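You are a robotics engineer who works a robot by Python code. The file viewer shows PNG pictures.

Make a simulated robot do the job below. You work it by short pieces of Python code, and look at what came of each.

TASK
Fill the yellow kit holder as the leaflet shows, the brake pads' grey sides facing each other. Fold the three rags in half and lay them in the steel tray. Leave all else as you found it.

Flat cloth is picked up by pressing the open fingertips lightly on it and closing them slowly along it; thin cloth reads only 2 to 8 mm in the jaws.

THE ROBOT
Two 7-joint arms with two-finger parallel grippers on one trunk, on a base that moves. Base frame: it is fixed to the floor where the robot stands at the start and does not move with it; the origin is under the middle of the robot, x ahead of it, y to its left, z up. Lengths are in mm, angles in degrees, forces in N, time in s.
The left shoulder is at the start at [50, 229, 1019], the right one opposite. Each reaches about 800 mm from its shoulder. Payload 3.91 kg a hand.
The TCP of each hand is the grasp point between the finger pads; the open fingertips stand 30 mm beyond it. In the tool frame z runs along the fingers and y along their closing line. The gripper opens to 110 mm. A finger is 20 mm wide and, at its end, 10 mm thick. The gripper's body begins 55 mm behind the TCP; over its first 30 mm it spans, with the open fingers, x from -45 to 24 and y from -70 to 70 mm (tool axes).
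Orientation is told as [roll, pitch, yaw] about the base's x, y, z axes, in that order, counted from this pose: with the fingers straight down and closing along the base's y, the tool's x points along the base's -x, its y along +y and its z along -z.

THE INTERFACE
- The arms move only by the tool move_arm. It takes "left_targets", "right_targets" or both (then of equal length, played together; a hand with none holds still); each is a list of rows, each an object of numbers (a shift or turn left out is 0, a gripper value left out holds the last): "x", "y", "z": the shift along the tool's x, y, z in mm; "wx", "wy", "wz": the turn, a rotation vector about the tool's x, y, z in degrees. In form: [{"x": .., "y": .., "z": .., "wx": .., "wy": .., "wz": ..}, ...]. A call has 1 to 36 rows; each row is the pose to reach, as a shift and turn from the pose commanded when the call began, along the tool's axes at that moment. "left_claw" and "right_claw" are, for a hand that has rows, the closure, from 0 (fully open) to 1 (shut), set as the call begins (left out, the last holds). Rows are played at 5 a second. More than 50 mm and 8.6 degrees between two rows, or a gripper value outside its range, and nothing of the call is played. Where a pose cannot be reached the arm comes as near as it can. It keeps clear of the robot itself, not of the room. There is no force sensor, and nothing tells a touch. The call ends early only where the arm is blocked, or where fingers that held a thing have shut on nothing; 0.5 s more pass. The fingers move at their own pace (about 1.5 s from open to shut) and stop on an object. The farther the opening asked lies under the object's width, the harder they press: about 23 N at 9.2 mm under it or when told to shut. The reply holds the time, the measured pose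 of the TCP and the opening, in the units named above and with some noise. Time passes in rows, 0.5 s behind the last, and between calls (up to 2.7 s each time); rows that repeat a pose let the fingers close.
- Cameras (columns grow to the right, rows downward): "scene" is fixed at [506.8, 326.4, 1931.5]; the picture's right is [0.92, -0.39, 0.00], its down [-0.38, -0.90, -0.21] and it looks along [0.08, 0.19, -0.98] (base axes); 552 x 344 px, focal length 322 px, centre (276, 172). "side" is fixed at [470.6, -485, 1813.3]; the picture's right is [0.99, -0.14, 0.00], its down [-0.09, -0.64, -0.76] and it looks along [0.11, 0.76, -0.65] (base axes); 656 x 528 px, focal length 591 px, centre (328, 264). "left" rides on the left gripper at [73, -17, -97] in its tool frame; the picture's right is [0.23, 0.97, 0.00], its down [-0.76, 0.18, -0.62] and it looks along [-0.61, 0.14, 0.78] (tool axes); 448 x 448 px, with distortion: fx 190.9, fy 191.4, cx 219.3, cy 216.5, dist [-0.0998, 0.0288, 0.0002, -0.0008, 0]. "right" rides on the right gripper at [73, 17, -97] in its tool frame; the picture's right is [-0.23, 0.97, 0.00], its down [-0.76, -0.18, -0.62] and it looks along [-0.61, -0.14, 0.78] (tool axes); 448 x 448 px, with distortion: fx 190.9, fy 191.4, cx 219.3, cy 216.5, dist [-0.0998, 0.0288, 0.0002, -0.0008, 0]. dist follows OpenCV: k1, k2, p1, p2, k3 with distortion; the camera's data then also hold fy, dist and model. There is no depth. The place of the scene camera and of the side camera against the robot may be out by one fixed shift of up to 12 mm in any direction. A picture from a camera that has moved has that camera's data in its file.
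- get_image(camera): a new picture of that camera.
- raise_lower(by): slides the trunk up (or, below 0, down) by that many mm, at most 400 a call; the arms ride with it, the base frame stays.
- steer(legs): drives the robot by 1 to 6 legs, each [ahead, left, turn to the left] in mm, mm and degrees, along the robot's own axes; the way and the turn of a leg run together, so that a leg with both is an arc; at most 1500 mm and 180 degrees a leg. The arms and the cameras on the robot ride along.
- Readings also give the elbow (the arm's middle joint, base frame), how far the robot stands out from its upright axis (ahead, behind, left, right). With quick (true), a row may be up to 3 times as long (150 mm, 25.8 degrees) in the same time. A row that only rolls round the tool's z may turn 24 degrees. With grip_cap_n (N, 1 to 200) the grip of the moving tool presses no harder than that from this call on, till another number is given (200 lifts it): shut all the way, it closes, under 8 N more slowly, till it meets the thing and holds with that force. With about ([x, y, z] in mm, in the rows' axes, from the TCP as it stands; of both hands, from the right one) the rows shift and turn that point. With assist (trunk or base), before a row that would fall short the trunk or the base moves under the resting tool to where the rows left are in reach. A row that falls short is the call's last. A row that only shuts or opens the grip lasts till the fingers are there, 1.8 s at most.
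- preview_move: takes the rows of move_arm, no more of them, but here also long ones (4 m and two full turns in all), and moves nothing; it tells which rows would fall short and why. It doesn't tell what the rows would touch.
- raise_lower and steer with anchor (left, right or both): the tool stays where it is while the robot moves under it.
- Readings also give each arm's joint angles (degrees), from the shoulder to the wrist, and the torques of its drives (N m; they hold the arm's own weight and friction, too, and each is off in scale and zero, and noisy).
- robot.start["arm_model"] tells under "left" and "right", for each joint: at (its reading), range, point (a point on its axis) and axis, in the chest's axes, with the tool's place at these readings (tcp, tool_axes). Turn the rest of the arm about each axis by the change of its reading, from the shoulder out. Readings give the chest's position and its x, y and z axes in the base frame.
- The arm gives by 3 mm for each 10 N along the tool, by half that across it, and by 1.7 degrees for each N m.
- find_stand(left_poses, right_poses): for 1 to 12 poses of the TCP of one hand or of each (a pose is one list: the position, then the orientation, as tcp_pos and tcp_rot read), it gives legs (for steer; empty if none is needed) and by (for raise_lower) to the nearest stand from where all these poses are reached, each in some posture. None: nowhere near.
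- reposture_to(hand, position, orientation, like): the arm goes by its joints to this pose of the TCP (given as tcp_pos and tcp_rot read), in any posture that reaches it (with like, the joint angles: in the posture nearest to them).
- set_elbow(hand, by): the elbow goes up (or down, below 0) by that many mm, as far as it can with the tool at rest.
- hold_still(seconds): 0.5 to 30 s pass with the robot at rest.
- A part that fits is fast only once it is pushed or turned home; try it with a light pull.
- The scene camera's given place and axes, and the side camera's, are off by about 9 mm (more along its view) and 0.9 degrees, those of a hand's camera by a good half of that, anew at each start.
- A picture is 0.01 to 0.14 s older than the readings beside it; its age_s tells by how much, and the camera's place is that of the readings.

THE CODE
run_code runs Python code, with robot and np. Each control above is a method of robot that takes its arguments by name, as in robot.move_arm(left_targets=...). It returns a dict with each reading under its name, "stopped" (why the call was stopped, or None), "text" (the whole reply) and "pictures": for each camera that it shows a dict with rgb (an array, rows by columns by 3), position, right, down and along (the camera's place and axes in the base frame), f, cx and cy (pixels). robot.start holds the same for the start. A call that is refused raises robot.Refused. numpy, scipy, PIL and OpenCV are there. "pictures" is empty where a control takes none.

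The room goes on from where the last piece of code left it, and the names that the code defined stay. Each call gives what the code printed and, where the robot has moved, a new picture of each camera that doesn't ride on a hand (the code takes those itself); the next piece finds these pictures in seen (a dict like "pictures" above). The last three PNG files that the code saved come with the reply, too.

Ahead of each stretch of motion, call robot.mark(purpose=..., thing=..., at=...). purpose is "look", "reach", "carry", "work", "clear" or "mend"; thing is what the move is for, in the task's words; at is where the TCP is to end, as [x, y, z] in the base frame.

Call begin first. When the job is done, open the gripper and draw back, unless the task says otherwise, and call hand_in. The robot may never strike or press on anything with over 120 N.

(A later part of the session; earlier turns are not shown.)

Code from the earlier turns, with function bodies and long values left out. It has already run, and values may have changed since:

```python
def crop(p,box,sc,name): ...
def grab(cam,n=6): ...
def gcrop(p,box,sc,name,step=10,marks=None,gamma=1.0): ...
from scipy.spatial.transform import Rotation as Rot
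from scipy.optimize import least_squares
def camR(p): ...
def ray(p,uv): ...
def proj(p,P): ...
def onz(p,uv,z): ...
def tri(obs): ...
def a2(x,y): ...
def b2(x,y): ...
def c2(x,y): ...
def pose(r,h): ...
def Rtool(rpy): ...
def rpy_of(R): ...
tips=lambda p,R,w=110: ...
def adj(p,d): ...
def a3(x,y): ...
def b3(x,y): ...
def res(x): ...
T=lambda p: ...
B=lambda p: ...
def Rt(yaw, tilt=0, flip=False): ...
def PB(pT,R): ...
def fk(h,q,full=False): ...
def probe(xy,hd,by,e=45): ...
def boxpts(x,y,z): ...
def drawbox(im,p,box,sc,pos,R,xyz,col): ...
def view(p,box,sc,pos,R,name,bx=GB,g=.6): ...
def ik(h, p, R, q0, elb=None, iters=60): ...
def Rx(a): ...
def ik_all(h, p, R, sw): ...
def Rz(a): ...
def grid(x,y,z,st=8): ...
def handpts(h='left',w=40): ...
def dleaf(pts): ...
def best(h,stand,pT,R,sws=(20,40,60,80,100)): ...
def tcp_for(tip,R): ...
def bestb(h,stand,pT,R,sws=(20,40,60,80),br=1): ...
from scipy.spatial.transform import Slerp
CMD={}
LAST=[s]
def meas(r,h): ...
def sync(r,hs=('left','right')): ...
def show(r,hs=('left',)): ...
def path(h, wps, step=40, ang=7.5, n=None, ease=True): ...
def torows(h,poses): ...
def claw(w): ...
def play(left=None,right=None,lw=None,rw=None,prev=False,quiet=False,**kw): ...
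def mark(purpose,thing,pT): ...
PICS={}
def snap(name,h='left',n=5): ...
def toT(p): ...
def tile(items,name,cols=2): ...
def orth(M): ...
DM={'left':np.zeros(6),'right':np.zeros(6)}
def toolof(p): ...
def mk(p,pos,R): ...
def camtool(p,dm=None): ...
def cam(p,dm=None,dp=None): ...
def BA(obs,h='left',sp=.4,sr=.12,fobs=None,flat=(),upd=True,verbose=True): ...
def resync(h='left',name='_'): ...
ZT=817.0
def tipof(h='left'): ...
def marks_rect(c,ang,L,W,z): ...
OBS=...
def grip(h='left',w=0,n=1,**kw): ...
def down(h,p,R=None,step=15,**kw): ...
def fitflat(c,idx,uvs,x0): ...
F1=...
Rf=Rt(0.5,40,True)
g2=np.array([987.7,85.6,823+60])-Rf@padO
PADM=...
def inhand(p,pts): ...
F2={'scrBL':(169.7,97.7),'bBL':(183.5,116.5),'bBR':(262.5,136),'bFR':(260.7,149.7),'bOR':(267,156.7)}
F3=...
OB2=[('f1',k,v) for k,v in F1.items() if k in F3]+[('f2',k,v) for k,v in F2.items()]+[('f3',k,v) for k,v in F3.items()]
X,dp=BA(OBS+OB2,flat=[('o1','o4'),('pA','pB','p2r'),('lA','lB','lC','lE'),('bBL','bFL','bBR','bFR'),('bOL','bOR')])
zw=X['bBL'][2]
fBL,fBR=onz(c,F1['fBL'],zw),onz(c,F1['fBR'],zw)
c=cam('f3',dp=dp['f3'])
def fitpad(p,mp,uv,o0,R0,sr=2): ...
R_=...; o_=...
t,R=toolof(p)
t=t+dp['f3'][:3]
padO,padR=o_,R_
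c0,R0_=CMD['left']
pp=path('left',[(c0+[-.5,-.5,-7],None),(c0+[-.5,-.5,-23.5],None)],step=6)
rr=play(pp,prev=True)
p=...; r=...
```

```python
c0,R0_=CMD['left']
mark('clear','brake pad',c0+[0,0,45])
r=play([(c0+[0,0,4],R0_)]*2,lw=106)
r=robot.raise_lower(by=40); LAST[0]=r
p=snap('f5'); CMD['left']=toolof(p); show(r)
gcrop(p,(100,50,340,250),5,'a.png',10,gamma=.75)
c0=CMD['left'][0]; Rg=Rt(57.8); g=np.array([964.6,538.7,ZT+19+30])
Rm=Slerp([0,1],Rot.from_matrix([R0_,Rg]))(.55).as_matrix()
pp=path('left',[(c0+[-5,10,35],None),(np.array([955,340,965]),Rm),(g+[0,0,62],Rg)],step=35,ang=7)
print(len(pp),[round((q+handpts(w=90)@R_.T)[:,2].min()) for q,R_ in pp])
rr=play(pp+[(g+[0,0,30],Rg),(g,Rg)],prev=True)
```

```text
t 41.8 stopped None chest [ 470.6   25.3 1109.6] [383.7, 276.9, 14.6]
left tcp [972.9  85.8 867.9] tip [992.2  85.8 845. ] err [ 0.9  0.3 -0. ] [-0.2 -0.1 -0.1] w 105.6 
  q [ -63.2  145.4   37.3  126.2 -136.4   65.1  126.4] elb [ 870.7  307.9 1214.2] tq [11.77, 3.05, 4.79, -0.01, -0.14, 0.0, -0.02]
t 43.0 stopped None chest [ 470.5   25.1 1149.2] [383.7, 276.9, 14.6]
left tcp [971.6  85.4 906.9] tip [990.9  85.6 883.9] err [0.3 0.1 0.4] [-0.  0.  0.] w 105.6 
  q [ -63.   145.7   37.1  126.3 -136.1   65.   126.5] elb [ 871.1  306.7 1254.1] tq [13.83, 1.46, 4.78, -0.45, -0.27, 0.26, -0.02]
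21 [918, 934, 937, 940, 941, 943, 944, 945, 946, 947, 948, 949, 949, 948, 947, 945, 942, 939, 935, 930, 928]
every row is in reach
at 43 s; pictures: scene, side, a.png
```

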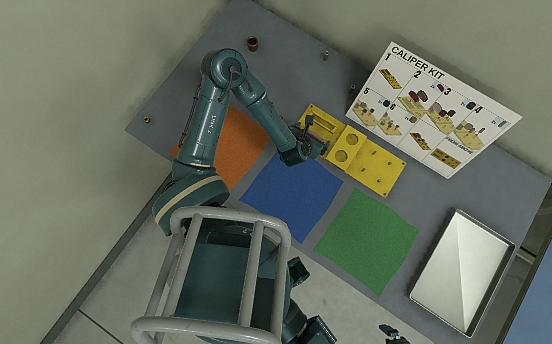

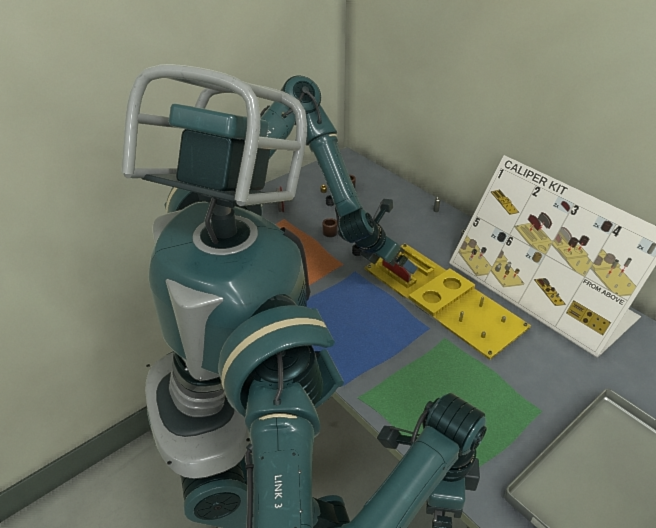

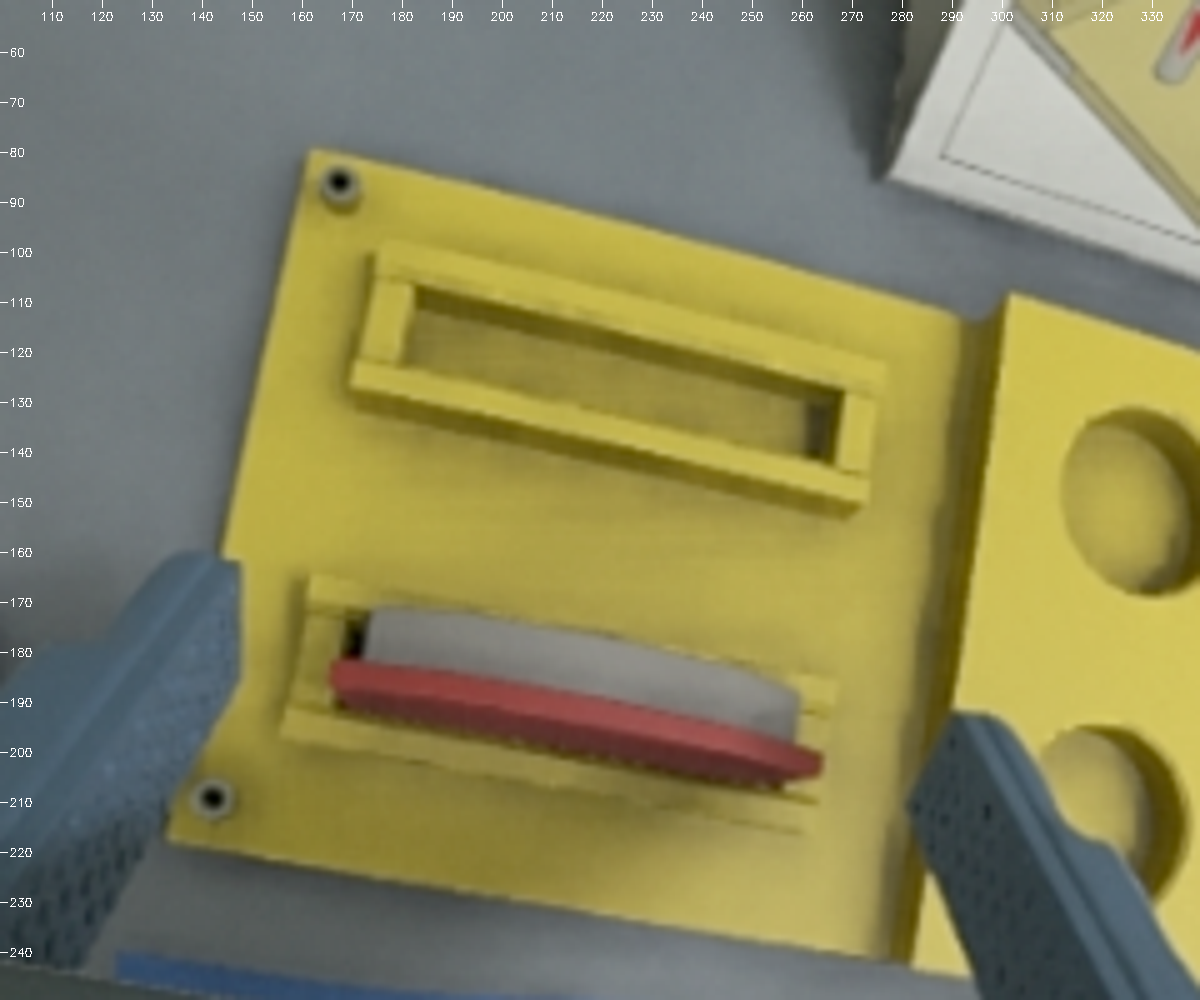

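```python
pp=path('left',[(c0+[-5,10,35],None),(np.array([955,340,970]),Rm),(g+[0,0,72],Rg)],step=33,ang=7)
mark('reach','brake pad',g)
r=play(pp,lw=46)
p=snap('q1')
e2=np.array([np.cos(np.radians(57.8)),np.sin(np.radians(57.8)),0]); n2=np.array([e2[1],-e2[0],0]); R2=np.c_[e2,[0,0,1],n2]; o2=np.array([971,534.7,ZT])
gcrop(p,(0,0,448,280),2.8,'a.png',20,proj(cam(p),o2+PADM@R2.T),gamma=.75)
```

```text
t 47.7 stopped None chest [ 470.3   25.2 1150.2] [383.6, 276.9, 14.6]
left tcp [964.8 539.2 938.6] tip [964.7 539.2 908.6] err [0.2 0.5 0.6] [0.1 0.1 0.1] w 45.5 
  q [  15.1  106.1  -39.4   81.5  -70.    69.9 -123.2] elb [ 680.9  513.8 1225. ] tq [5.05, 14.37, 6.19, -2.74, -0.07, 0.06, 0.11]
at 48 s; pictures: scene, side, a.png
```

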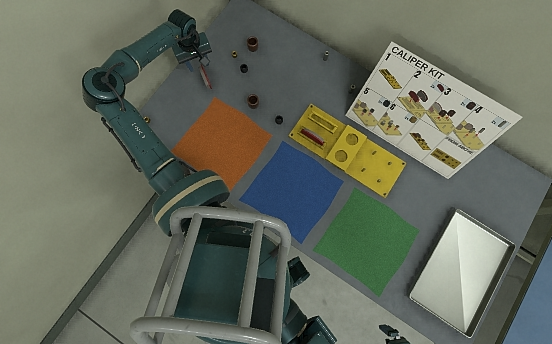

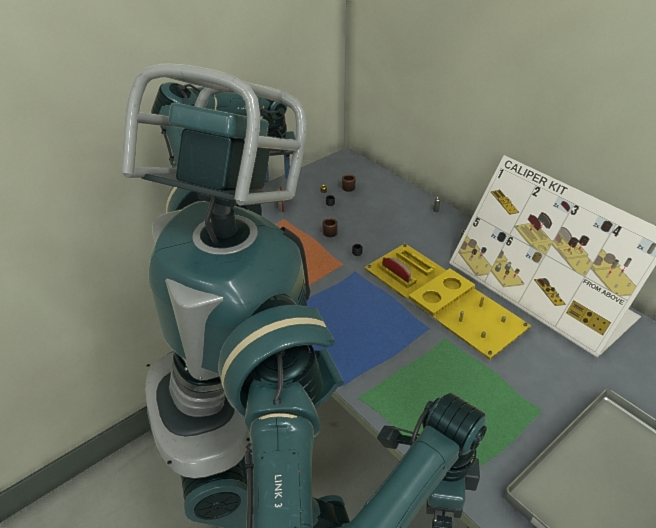

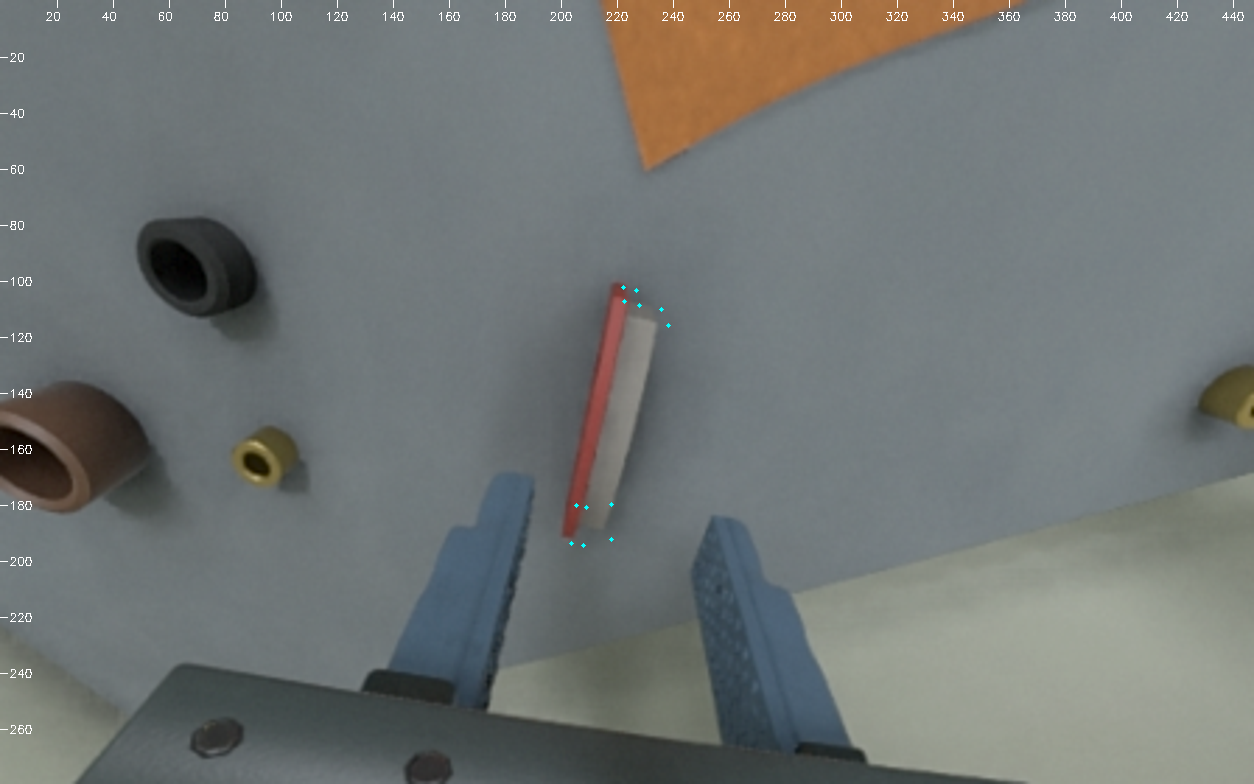

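```python
r=robot.set_elbow(hand='left',by=-190); LAST[0]=r; show(r); print(r['text'][:300])
p=snap('q2')
tile([(p,(200,90,260,150),10,proj(cam(p),o2+PADM@R2.T)),(p,(185,150,245,210),10,proj(cam(p),o2+PADM@R2.T))],'a.png')
```

```text
t 51.3 stopped None chest [ 470.5   25.3 1150.3] [383.6, 276.9, 14.6]
left tcp [964.5 539.4 938.7] tip [964.6 539.4 908.7] err [-0.1  0.7  0.7] [-0.  -0.2  0.2] w 45.5 
  q [ 144.4  103.4 -134.6   81.7 -102.1   97.  -121.3] elb [ 665.1  522.7 1095.1] tq [4.58, -11.6, 6.95, 1.43, 0.08, 0.01, 0.05]
t: 51.3
left_tcp_pos: [521.1, 974.5, 938.7]
left_tcp_rot: [-0.2, -0.1, 90.7]
left_gripper_width: 45.5
left_joint angles: [144.4, 103.4, -134.6, 81.7, -102.1, 97.0, -121.3]
left_joint torques: [4.58, -11.6, 6.95, 1.43, 0.08, 0.01, 0.05]
left_elbow: [278.0, 798.9, 1095.1]
left hand out of reach, appro
at 51 s; pictures: scene, side, a.png
```

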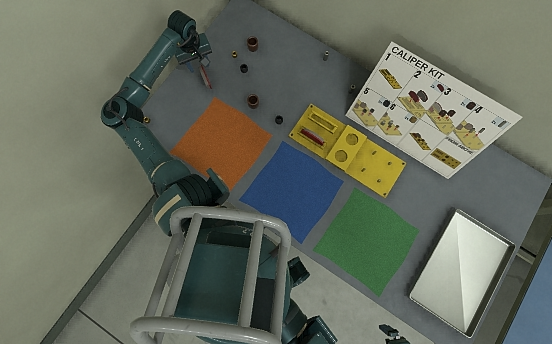

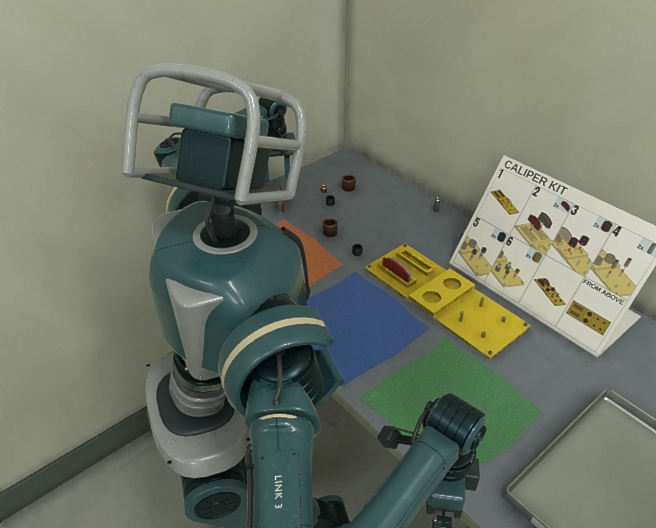

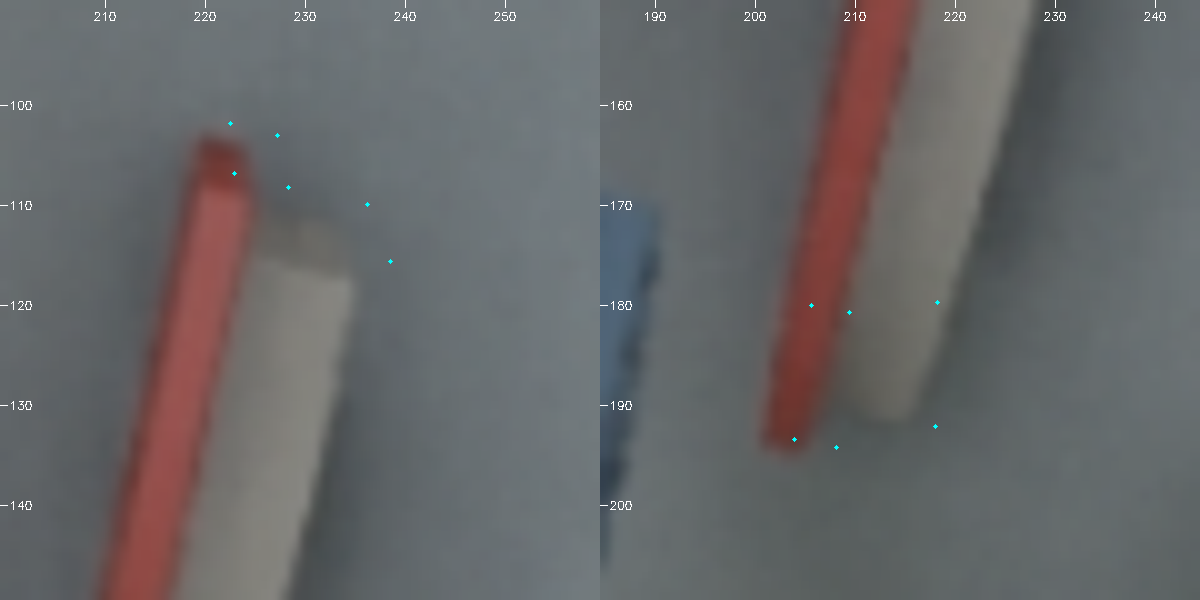

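```python
print(r['text'][270:520])
def fitup(c,mp,uv,x0,z=None):
    # standing pad: x0=(a,l,z,heading of its length); red side to the right of the heading
    def f(x):
        e=Rz(x[3])@[1,0,0]; R_=np.c_[e,[0,0,1],[e[1],-e[0],0]]
        return np.r_[(proj(c,x[:3]+mp@R_.T)-uv).ravel()/.4,(x[2]-x0[2])/1.5]
    so=least_squares(f,x0); print(so.x,so.fun*.4); return so.x
PADM[8:,0]=np.sign(PADM[8:,0])*39.7; PADM[8:,2]=-15
x2=fitup(cam('q2'),np.array([[-45,0,0],[-45,31.7,0],[-45,31.7,-4.8],[45,31.7,0],[45,31.7,-4.8],[-39.7,29.5,-15]]),np.array([(219.7,102.7),(219.7,107.7),(224.8,108.8),(200.7,194.3),(205,195.2),(235,117.2)]),[971,534.7,ZT,57.8])
e2=Rz(x2[3])@[1,0,0]; n2=np.array([e2[1],-e2[0],0]); R2=np.c_[e2,[0,0,1],n2]
Rg=Rt(x2[3]); g=x2[:3]-7.5*n2+[0,0,19+30]; print(g)
rr=play(path('left',[(g+[0,0,45],Rg),(g,Rg)],step=16),prev=True)
```

```text
left hand out of reach, approached as far as the arm can: row 1
right_tcp_pos: [694.2, -58.4, 981.6]
right_tcp_rot: [0.1, -0.2, -15.5]
right_gripper_width: 109.9
right_joint angles: [100.3, 113.4, -92.3, 141.0, -87.1, 97.4, -122.3]
right_joint torqu
[974.  533.9 818.3  57.4] [-0.  -0.3 -0.1 -0.2  0.3  0.1  0.1 -0.1  0.1 -0.2 -0.4  0.5  0.3]
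[967.7 537.9 867.3]
every row is in reach
at 51 s; pictures: scene, side
```

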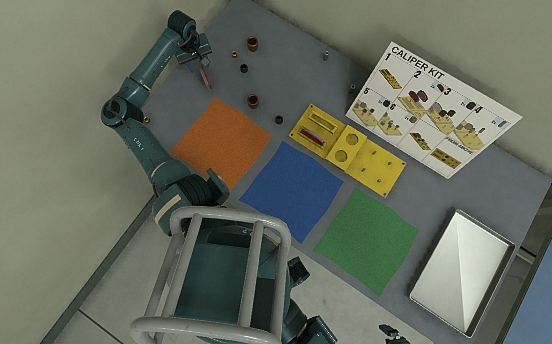

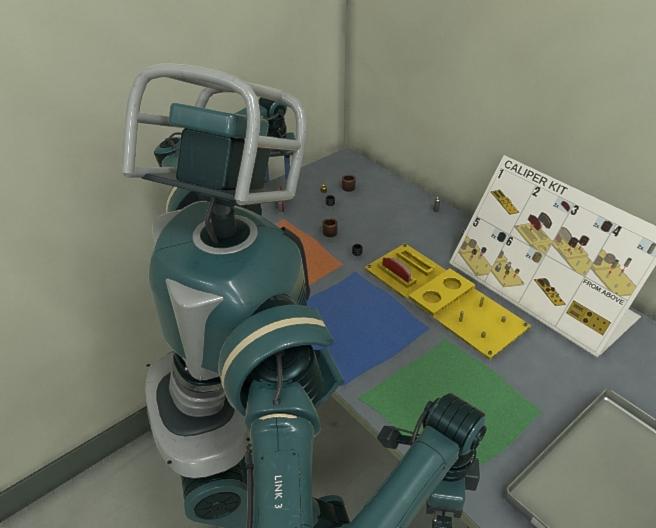

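```python
r=play(path('left',[(g+[0,0,45],Rg),(g,Rg)],step=15))
p=snap('q3',n=2)
im1=(p,(170,100,280,260),5.5,proj(cam(p),x2[:3]+PADM@R2.T))
def redmask(p): 
    a=p['rgb'].astype(float); return (a[...,0]>1.6*a[...,1])&(a[...,1]<1.3*a[...,2])
u=proj(cam(p),x2[:3]+np.array([[a,b,-2.4] for a,b in[(-35,35),(-20,41),(0,43),(20,41)]])@R2.T).round().astype(int); ok=redmask(p)[u[:,1],u[:,0]]; print(ok)
if ok.all():
    r=grip()
p=snap('q4'); tile([im1,(p,(170,100,280,260),5.5,proj(cam(p),x2[:3]+PADM@R2.T))],'a.png')
```

```text
t 52.9 stopped None chest [ 470.3   25.  1149.5] [383.6, 276.9, 14.6]
left tcp [967.8 538.1 868.3] tip [968.  538.  838.3] err [0.1 0.1 1. ] [-0.2 -0.3  0. ] w 45.5 
  q [ 119.6   97.1 -131.9   78.6  -90.9   76.8 -121.3] elb [ 675.   525.  1126.1] tq [5.52, -6.15, 6.56, -0.09, 0.02, -0.06, 0.03]
[ True  True  True  True]
t 53.6 stopped None chest [ 470.3   24.9 1149.5] [383.7, 276.9, 14.6]
left tcp [967.9 537.9 868.4] tip [968.1 537.8 838.4] err [ 0.2 -0.   1.1] [-0.2 -0.3  0. ] w 15.8 
  q [ 119.7   97.2 -132.    78.6  -90.9   76.8 -121.3] elb [ 675.   525.  1126.1] tq [5.07, -6.42, 6.05, -0.21, -0.04, 0.12, 0.05]
at 54 s; pictures: scene, side, a.png
```

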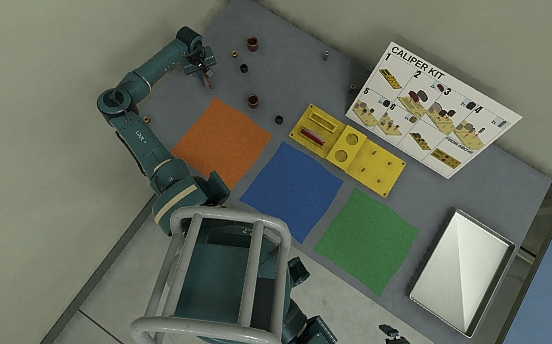

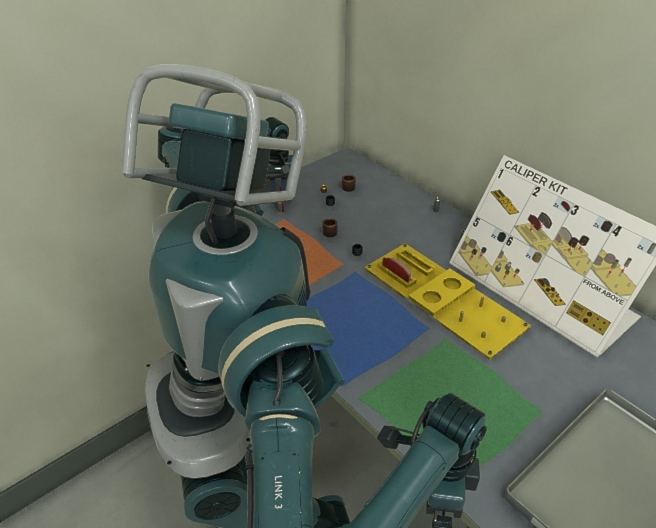

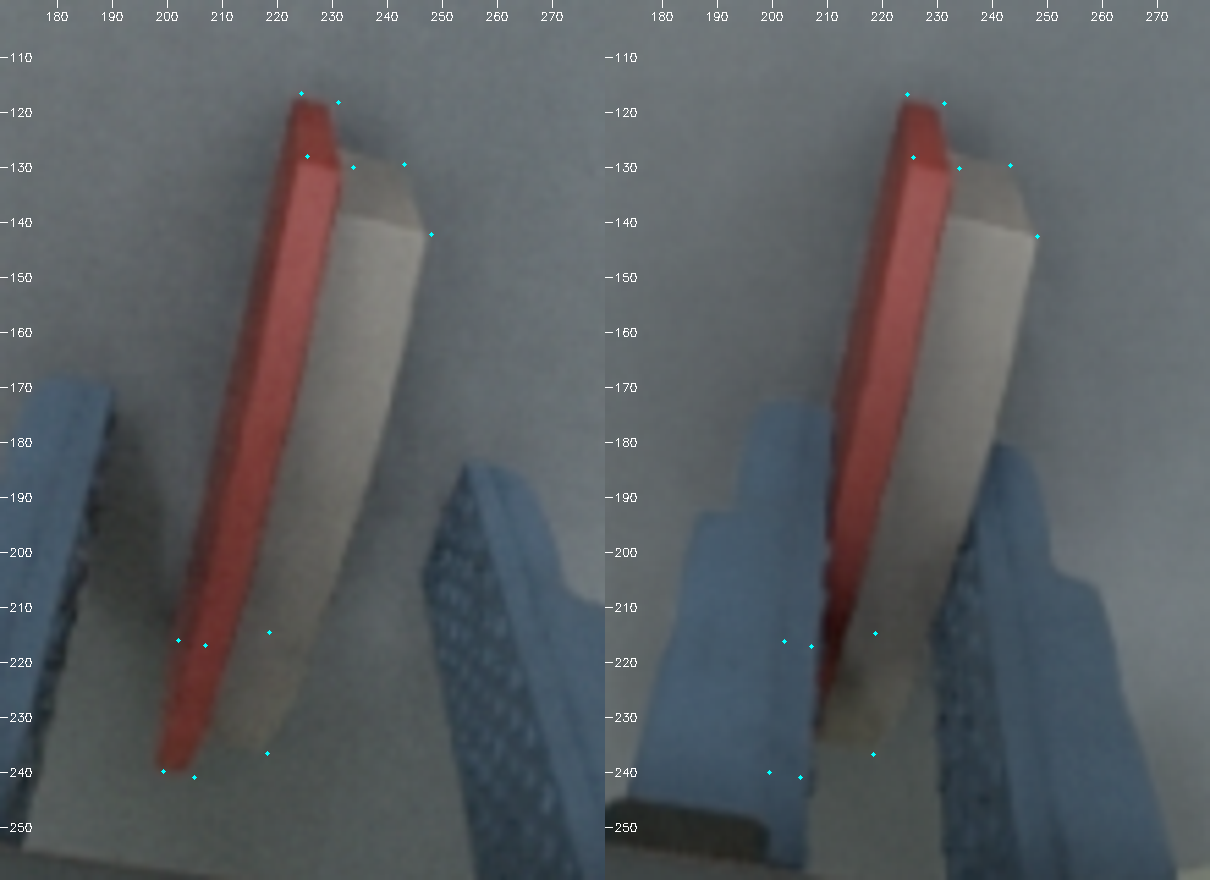

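```python
t,R=toolof(p); padO=R.T@(x2[:3]-t); padR=R.T@R2; print(padO,padR.round(3).tolist())
padR=np.round(padR); padO[1]=-8
PADM[8:,2]=-16; PADM[1:8:2,2]=-5
print(inhand(p,padO+PADM@padR.T))
Rb=Rt(90.5); c0=CMD['left'][0]
gb=np.array([1066+8,85.8,824+34])-Rb@padO; print(gb)
pp=path('left',[(c0+[0,0,45],None),(np.array([1040,330,945]),Rt(74)),(gb+[0,12,14],Rb),(gb,Rb)],step=33,ang=7)
rr=play(pp+[(gb-[0,0,36],Rb)],prev=True)
if 'every row' in rr['text']:
    mark('carry','brake pad',gb-[0,0,34])
    r=play(pp)
    p=snap('q5'); gcrop(p,(0,0,448,280),2.8,'a.png',20,gamma=.75)
```

```text
[-0.2 -7.  49.9] [[-1.0, -0.0, 0.001], [-0.001, -0.005, -1.0], [0.0, -1.0, 0.005]]
[[223.2 116.3]
 [230.2 118.1]
 [201.2 215.9]
 [206.3 216.8]
 [224.1 127.7]
 [232.9 129.9]
 [198.4 239.8]
 [204.3 240.7]
 [243.2 129.5]
 [248.3 142.4]
 [218.7 214.6]
 [218.6 236.6]]
[1066.    85.5  907.9]
every row is in reach
t 57.5 stopped None chest [ 470.8   25.  1150. ] [383.6, 276.9, 14.6]
left tcp [1066.3   85.8  908.8] tip [1066.3   85.6  878.8] err [0.3 0.2 0.9] [-0.4 -0.  -0.1] w 15.8 
  q [ 101.5   36.9 -118.8   78.2  -75.6   70.5  -34.6] elb [ 886.4  310.  1191.8] tq [19.17, 0.24, 6.81, -1.61, -0.03, -0.1, 0.02]
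at 57 s; pictures: scene, side, a.png
```

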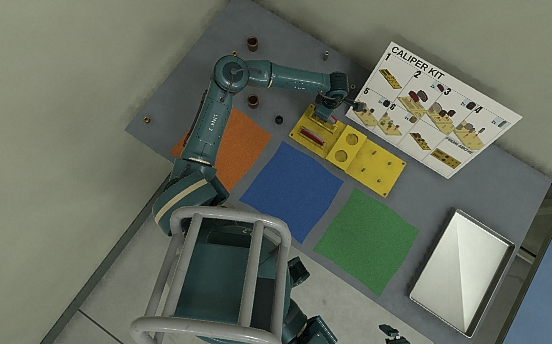

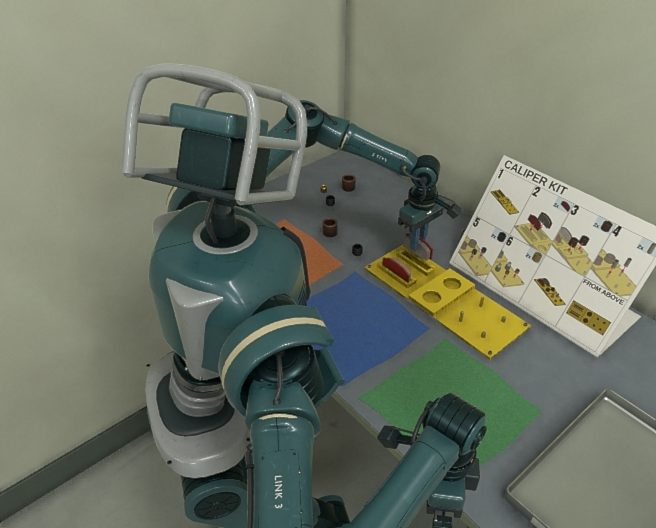

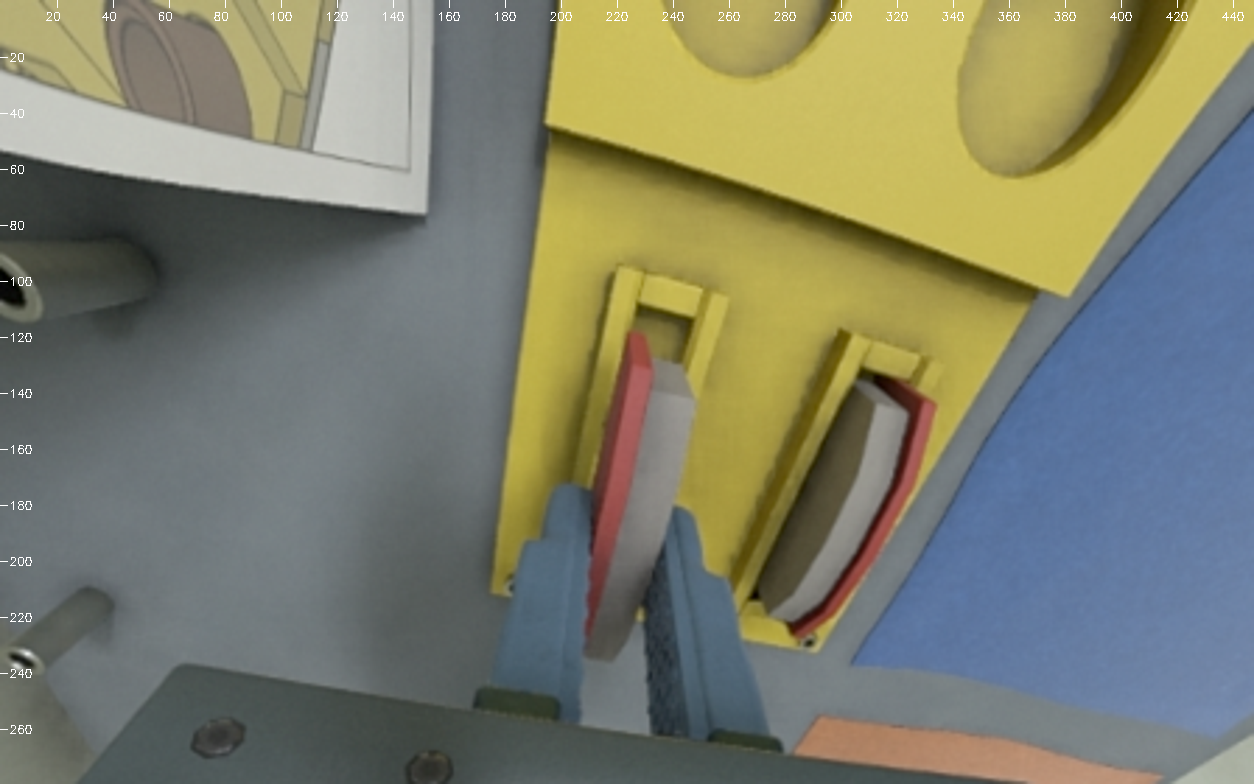

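```python
q5=PICS['q5']; f5=PICS['f5']
tile([(q5,(208,88,268,148),10,inhand(q5,padO+PADM@padR.T)),(q5,(285,105,345,165),10),(q5,(165,180,225,240),10),(q5,(250,185,310,245),10)],'a.png')
tile([(q5,(170,20,230,80),10),(q5,(345,70,405,130),10),(f5,(125,165,185,225),10),(f5,(245,170,305,230),10)],'b.png')
tile([(f5,(150,72,210,132),10),(f5,(255,100,315,160),10)],'c.png')
```

```text
at 57 s; pictures: a.png, b.png, c.png
```

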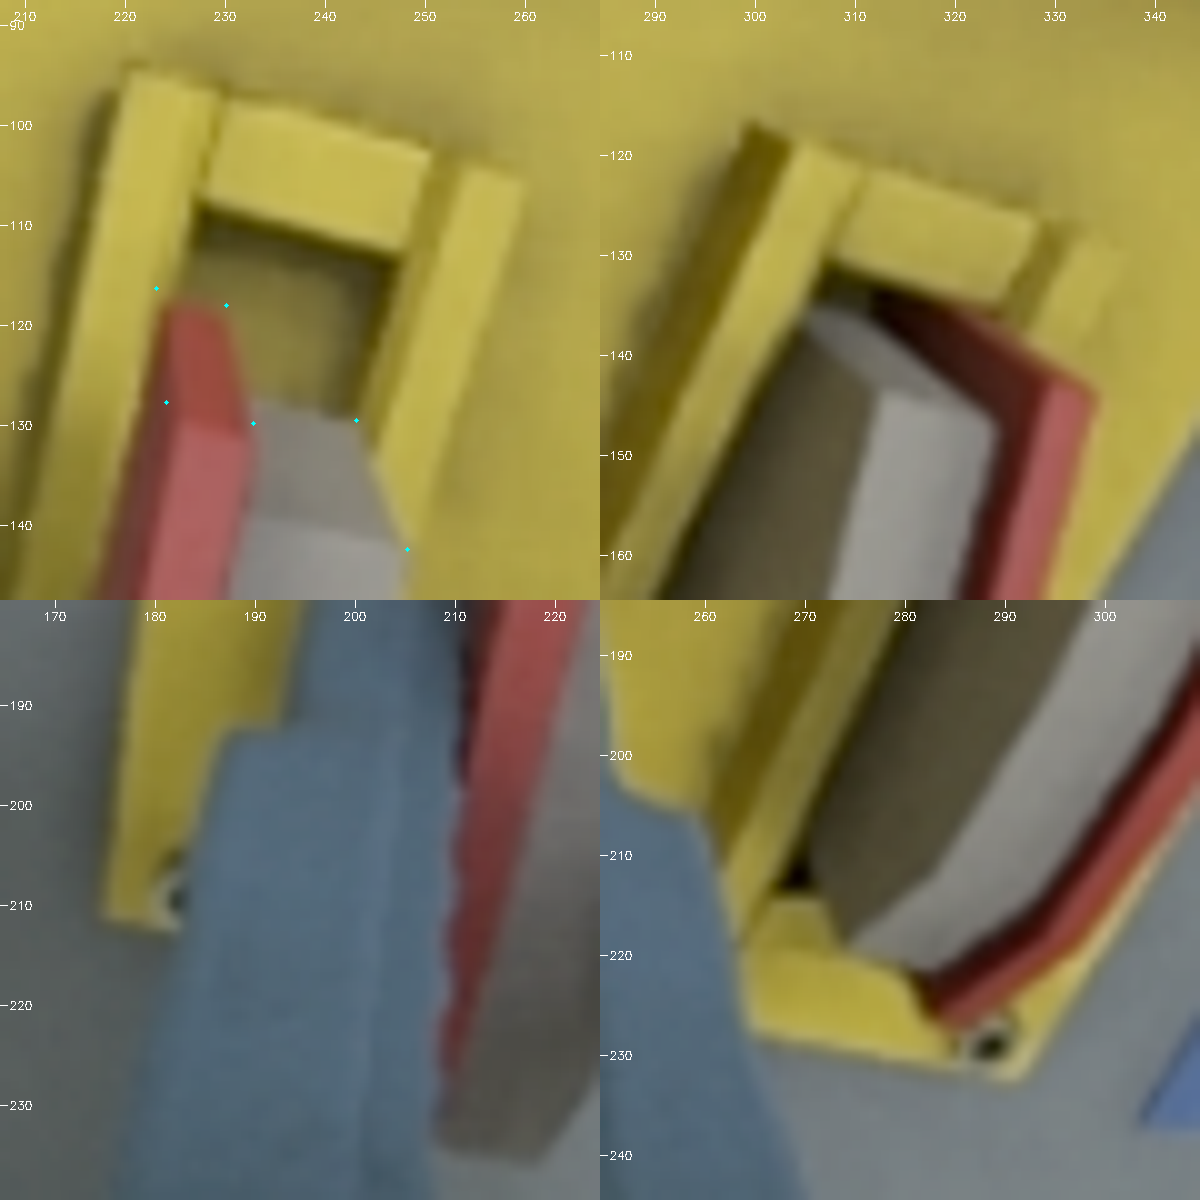

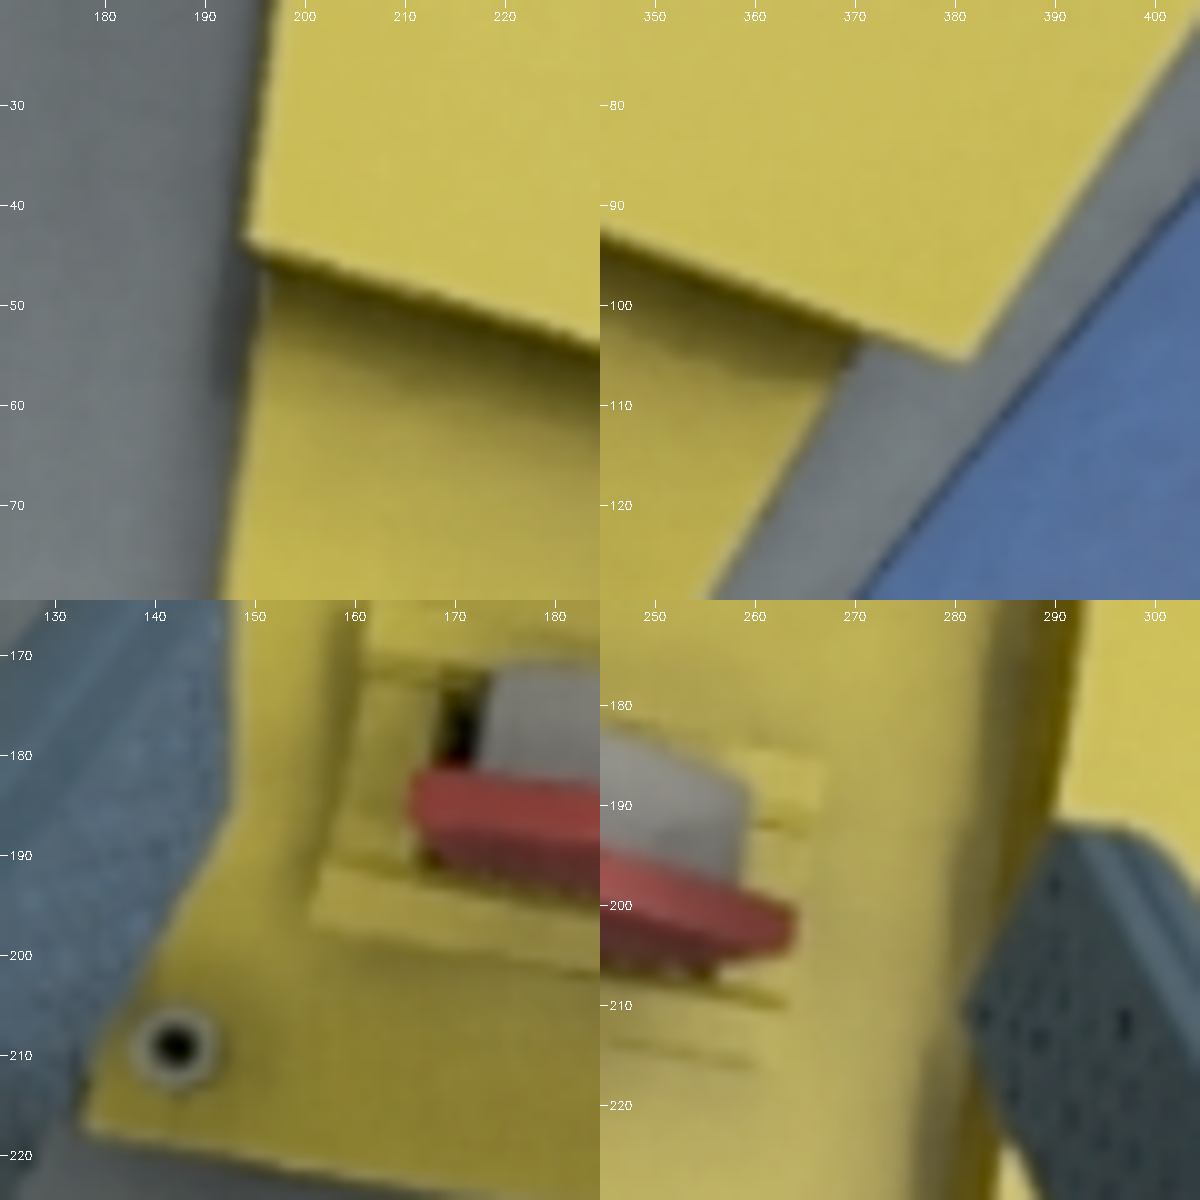

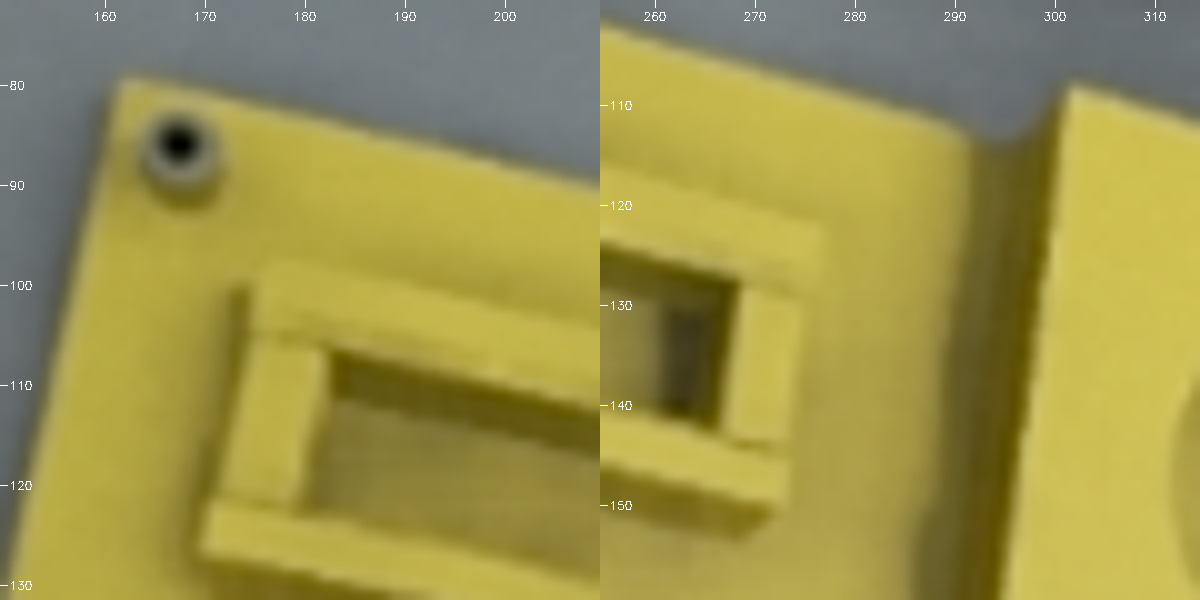

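```python
F5={'scrBL':(167.3,86),'scrFL':(142.2,209.2),'cBL':(161.3,78.8),'cFL':(132.5,217.7),'bBL':(182.7,106.3),'bFL':(179.7,122.3),'bBR':(268.7,127.2),'bFR':(266.7,142.8),'bOL':(169.3,126.7),'bOR':(273,150.3),'kBL':(301.3,107.7)}
Q5={'scrFL':(288.5,228.8),'cBL':(174.8,211.7),'cFL':(291.7,232.7),'bBR':(227.3,107.7),'bFR':(247.8,113.2),'bOR':(260,105.7),'kBL':(193.5,44),'kFL':(381.5,106),'fBR':(307,130)}
HOBS=[('f1',k,v) for k,v in F1.items()]+[('f2',k,v) for k,v in F2.items()]+[('f3',k,v) for k,v in F3.items()]+[('f5',k,v) for k,v in F5.items()]+[('q5',k,v) for k,v in Q5.items()]
GRP={'f1':'f','f2':'f','f3':'f','f5':'f','q5':'q'}
# holder model: rectangular, symmetric about its long axis; local (a,l,z) from parameters
HP0=dict(W=72.5,L1=160,L0=-236.5,zs=6,sa=65.5,sl1=152,sl0=-229,bi=44,bo=26.5,bl1=132,bl0=40,zw=10,oa=21,ol1=140,ol0=32,zo=12,k1=2,k0=-68,zk=14,pa=37,pl=-122.5,ql=-188,zp=28,zq=12,hl=-33,ha=37.5)
def hpts(h):
    d={}
    for n,sg in(('B',1),('F',-1)):
        d['scr'+n+'L']=(sg*h['sa'],h['sl1'],h['zs']); d['scr'+n+'R']=(sg*h['sa'],h['sl0'],h['zs'])
        d['c'+n+'L']=(sg*h['W'],h['L1'],0); d['c'+n+'R']=(sg*h['W'],h['L0'],0)
        d['k'+n+'L']=(sg*h['W'],h['k1'],h['zk']); d['k'+n+'R']=(sg*h['W'],h['k0'],h['zk'])
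        d['pegL'+n]=(sg*h['pa'],h['pl'],h['zp']); d['pegL'+n+'0']=(sg*h['pa'],h['pl'],0)
        d['pegS'+n]=(sg*h['pa'],h['ql'],h['zq']); d['pegS'+n+'0']=(sg*h['pa'],h['ql'],0)
        d['hole'+n]=(sg*h['ha'],h['hl'],h['zk'])
    for e,l,ol in(('L',h['bl1'],h['ol1']),('R',h['bl0'],h['ol0'])):
        d['bB'+e]=(h['bi'],l,h['zw']); d['bF'+e]=(h['bo'],l,h['zw']); d['fB'+e]=(-h['bo'],l,h['zw']); d['fF'+e]=(-h['bi'],l,h['zw']); d['bO'+e]=(h['oa'],ol,h['zo'])
    return {k:np.array(v,float) for k,v in d.items()}
HP=dict(HP0); HC=np.array([1030,0,824.,0.5])
def HBA(obs,verbose=True):
    global HP,HC
    pn=sorted({o[0] for o in obs}); gs=sorted({GRP[n] for n in pn}); ks=list(HP0); dm0=DM0
    def un(x):
        i=6+4+len(ks); return x[:6],x[6:10],dict(zip(ks,x[10:i])),dict(zip(gs,x[i:i+6*len(gs)].reshape(-1,6))),dict(zip(pn,x[i+6*len(gs):].reshape(-1,6)))
    by={n:([o[1] for o in obs if o[0]==n],np.array([o[2] for o in obs if o[0]==n])) for n in pn}
    def f(x):
        dm,hc,h,dg,dp=un(x); H=hpts(h); Rh=Rz(hc[3]); ct=camtool(PICS['f1'],dm)
        r=[(dm-dm0)/[.6,.6,.5,.2,.25,.15],(x[10:10+len(ks)]-[HP0[k] for k in ks])/4,[hc[1]/.01,(hc[2]-824)/2]]
        r+=[d/[2.5,2.5,2.5,.35,.35,.35] for d in dg.values()]+[d/[.3,.3,.3,.1,.1,.1] for d in dp.values()]
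        for n in pn: r.append(((proj(cam(n,dm,dg[GRP[n]]+dp[n]),np.array([H[k] for k in by[n][0]])@Rh.T+hc[:3])-by[n][1])/.4).ravel())
        return np.concatenate(r)
    so=least_squares(f,np.r_[DM['left'],HC,[HP[k] for k in ks],np.zeros(6*(len(gs)+len(pn)))],loss='soft_l1',f_scale=2); dm,HC,HP,dg,dp=un(so.x); DM['left']=dm.copy()
    if verbose:
        print('dm',dm.round(2).tolist(),'HC',HC.round(2).tolist(),'cost',round(so.cost)); print({k:round(float(v),1) for k,v in HP.items()}); print({k:v.round(2).tolist() for k,v in dg.items()})
        e=so.fun[-2*len(obs):].reshape(-1,2)*.4; nm=[(n,k) for n in pn for k in by[n][0]]
        print('big',[(a,b.round(1).tolist()) for a,b in zip(nm,e) if np.abs(b).max()>.8])
    return {n:dg[GRP[n]]+dp[n] for n in pn}
DM0=DM['left'].copy()
DP=HBA(HOBS)
def HW(k): return HC[:3]+Rz(HC[3])@(hpts(HP)[k] if isinstance(k,str) else np.array(k,float))
def truetool(n):
    t,R=toolof(PICS[n]); d=DP[n]; return t+d[:3],Rot.from_rotvec(np.radians(d[3:])).as_matrix()@R
def HL(P_): return (np.asarray(P_)-HC[:3])@Rz(HC[3])
o_,R_=fitpad(q5,np.array([[-45,0,0],[-45,0,-5],[-45,31.7,0],[-45,31.7,-5],[-39.7,29.5,-16],[-39.7,0,-16],[39.7,29.5,-16]]),np.array([(224.3,117.3),(229.8,119),(225.7,129.3),(233,130.8),(248.3,142),(243.3,129.7),(218.3,236.3)]),padO,padR,sr=.5)
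t,R=truetool('q5'); print(HL(t+(o_+PADM@R_.T)@R.T))
```

```text
dm [-2.87, 0.37, 3.98, -0.08, -0.43, 0.34] HC [1029.42, -0.0, 824.88, 0.3] cost 16
{'W': 74.7, 'L1': 160.6, 'L0': -237.8, 'zs': 4.9, 'sa': 64.7, 'sl1': 151.7, 'sl0': -228.6, 'bi': 43.4, 'bo': 26.3, 'bl1': 131.3, 'bl0': 40.0, 'zw': 10.1, 'oa': 19.0, 'ol1': 139.5, 'ol0': 32.2, 'zo': 11.8, 'k1': 6.8, 'k0': -73.2, 'zk': 12.7, 'pa': 36.9, 'pl': -123.6, 'ql': -188.6, 'zp': 28.3, 'zq': 12.3, 'hl': -33.0, 'ha': 37.5}
{'f': [-0.51, 0.07, -0.52, 0.11, -0.09, -0.18], 'q': [0.51, 1.37, -0.84, 0.42, 0.05, 0.1]}
big []
fit [-1.24, 0.26, 1.24, 0.23, -0.23, 0.28] [-0.7 -0.2  0.7 -0.1 -0.8 -0.8  0.4 -0.1  0.2  1.  -0.   0.5  0.4 -0.3]
[[ 45.7  43.5  31.5]
 [ 40.7  43.5  31.5]
 [ 45.7 133.5  31.9]
 [ 40.7 133.5  31.8]
 [ 45.5  43.4  63.2]
 [ 40.5  43.4  63.2]
 [ 45.5 133.4  63.6]
 [ 40.5 133.4  63.5]
 [ 29.7  48.8  31.4]
 [ 29.5  48.7  60.9]
 [ 29.7 128.2  31.8]
 [ 29.5 128.1  61.3]]
at 57 s; pictures: none, as the robot has not moved
```

```python
padO,padR=o_,R_
c0,R0_=CMD['left']
r=down('left',c0+[-2.85,-2.5,-15.5],step=8)
p=snap('q6'); GRP['q6']='q'
DP['q6']=DP['q5']; c=cam('q6',dp=DP['q6'])
tile([(p,(205,92,265,152),10,proj(c,np.array([HW(k) for k in('bBR','bFR','bOR')]))),(p,(295,105,355,165),10,proj(c,np.array([HW('fBR')]))),(p,(160,185,220,245),10,proj(c,np.array([HW('cBL')]))),(p,(260,195,320,255),10,proj(c,np.array([HW('scrFL'),HW('cFL')])))],'a.png')
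```

```text
t 58.3 stopped None chest [ 470.8   25.  1150. ] [383.6, 276.9, 14.6]
left tcp [1063.6   83.1  893.2] tip [1063.6   82.9  863.2] err [0.5 0.1 0.8] [-0.4 -0.  -0.1] w 15.8 
  q [  99.9   36.4 -119.1   78.2  -76.5   68.9  -33.9] elb [ 888.5  306.  1184.8] tq [18.23, -0.11, 6.96, -2.25, 0.04, -0.02, -0.03]
at 58 s; pictures: scene, side, a.png
```

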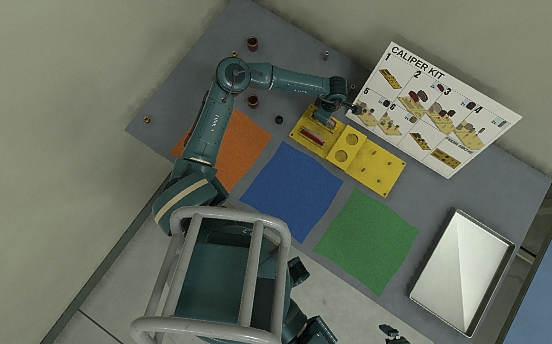

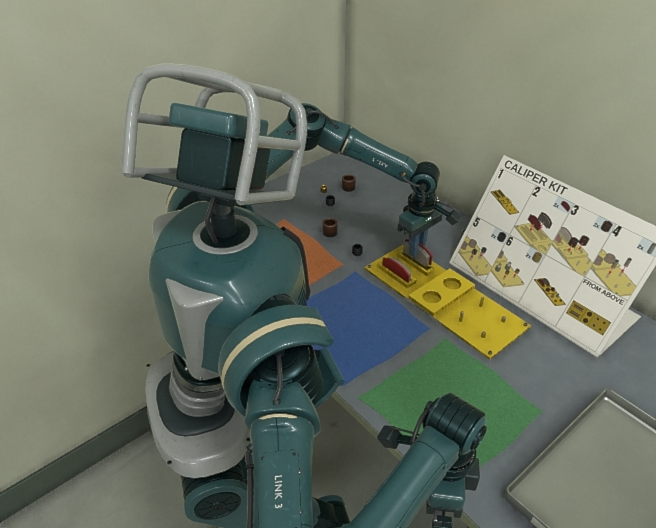

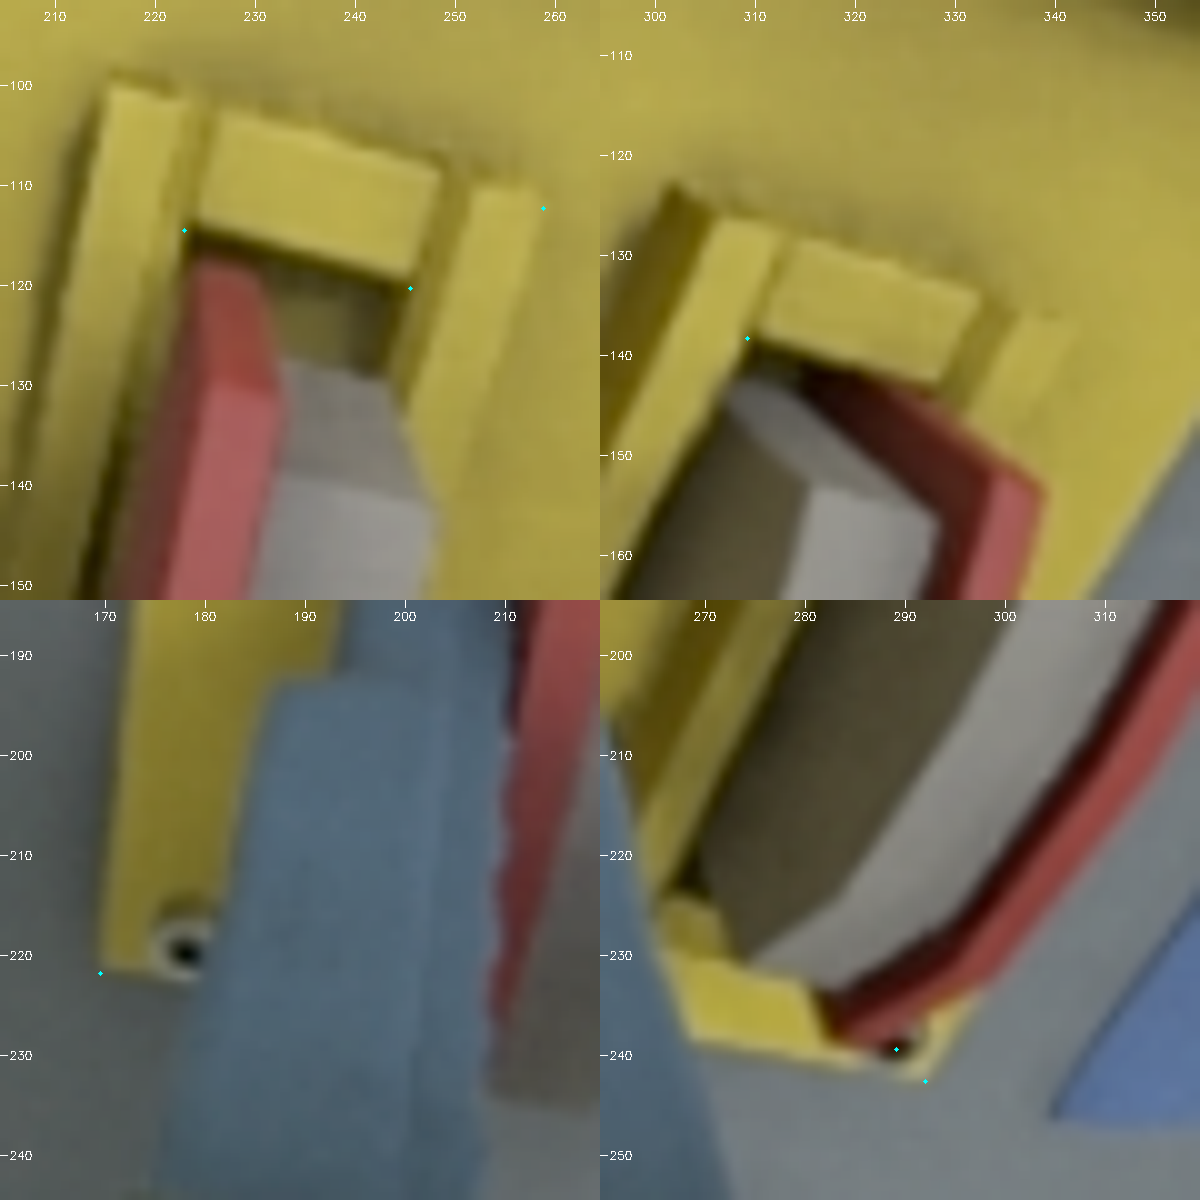

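```python
c0,R0_=CMD['left']
mark('work','brake pad',c0-[0,0,17])
r=play(path('left',[(c0+[-.1,-.3,-4],None),(c0+[-.1,-.3,-19],None)],step=5))
p=snap('q7'); print(toolof(p)[0]-CMD['left'][0], toolof(p)[0]-toolof(PICS['q6'])[0])
gcrop(p,(160,90,360,260),6,'a.png',10,inhand(p,padO+PADM@padR.T),gamma=.75)
```

```text
t 59.8 stopped None chest [ 469.8   25.5 1150.2] [383.6, 276.9, 14.6]
left tcp [1063.7   84.4  879.3] tip [1063.9   84.1  849.3] err [0.6 1.6 5.9] [-0.4 -0.4  0.1] w 15.8 
  q [  98.2   36.1 -119.3   77.6  -77.5   67.4  -33.8] elb [ 889.4  305.3 1178. ] tq [14.22, -1.95, 4.99, -0.38, 0.08, -0.62, 0.16]
[0.6 1.4 5.7] [  0.1   1.4 -13.8]
at 60 s; pictures: scene, side, a.png
```

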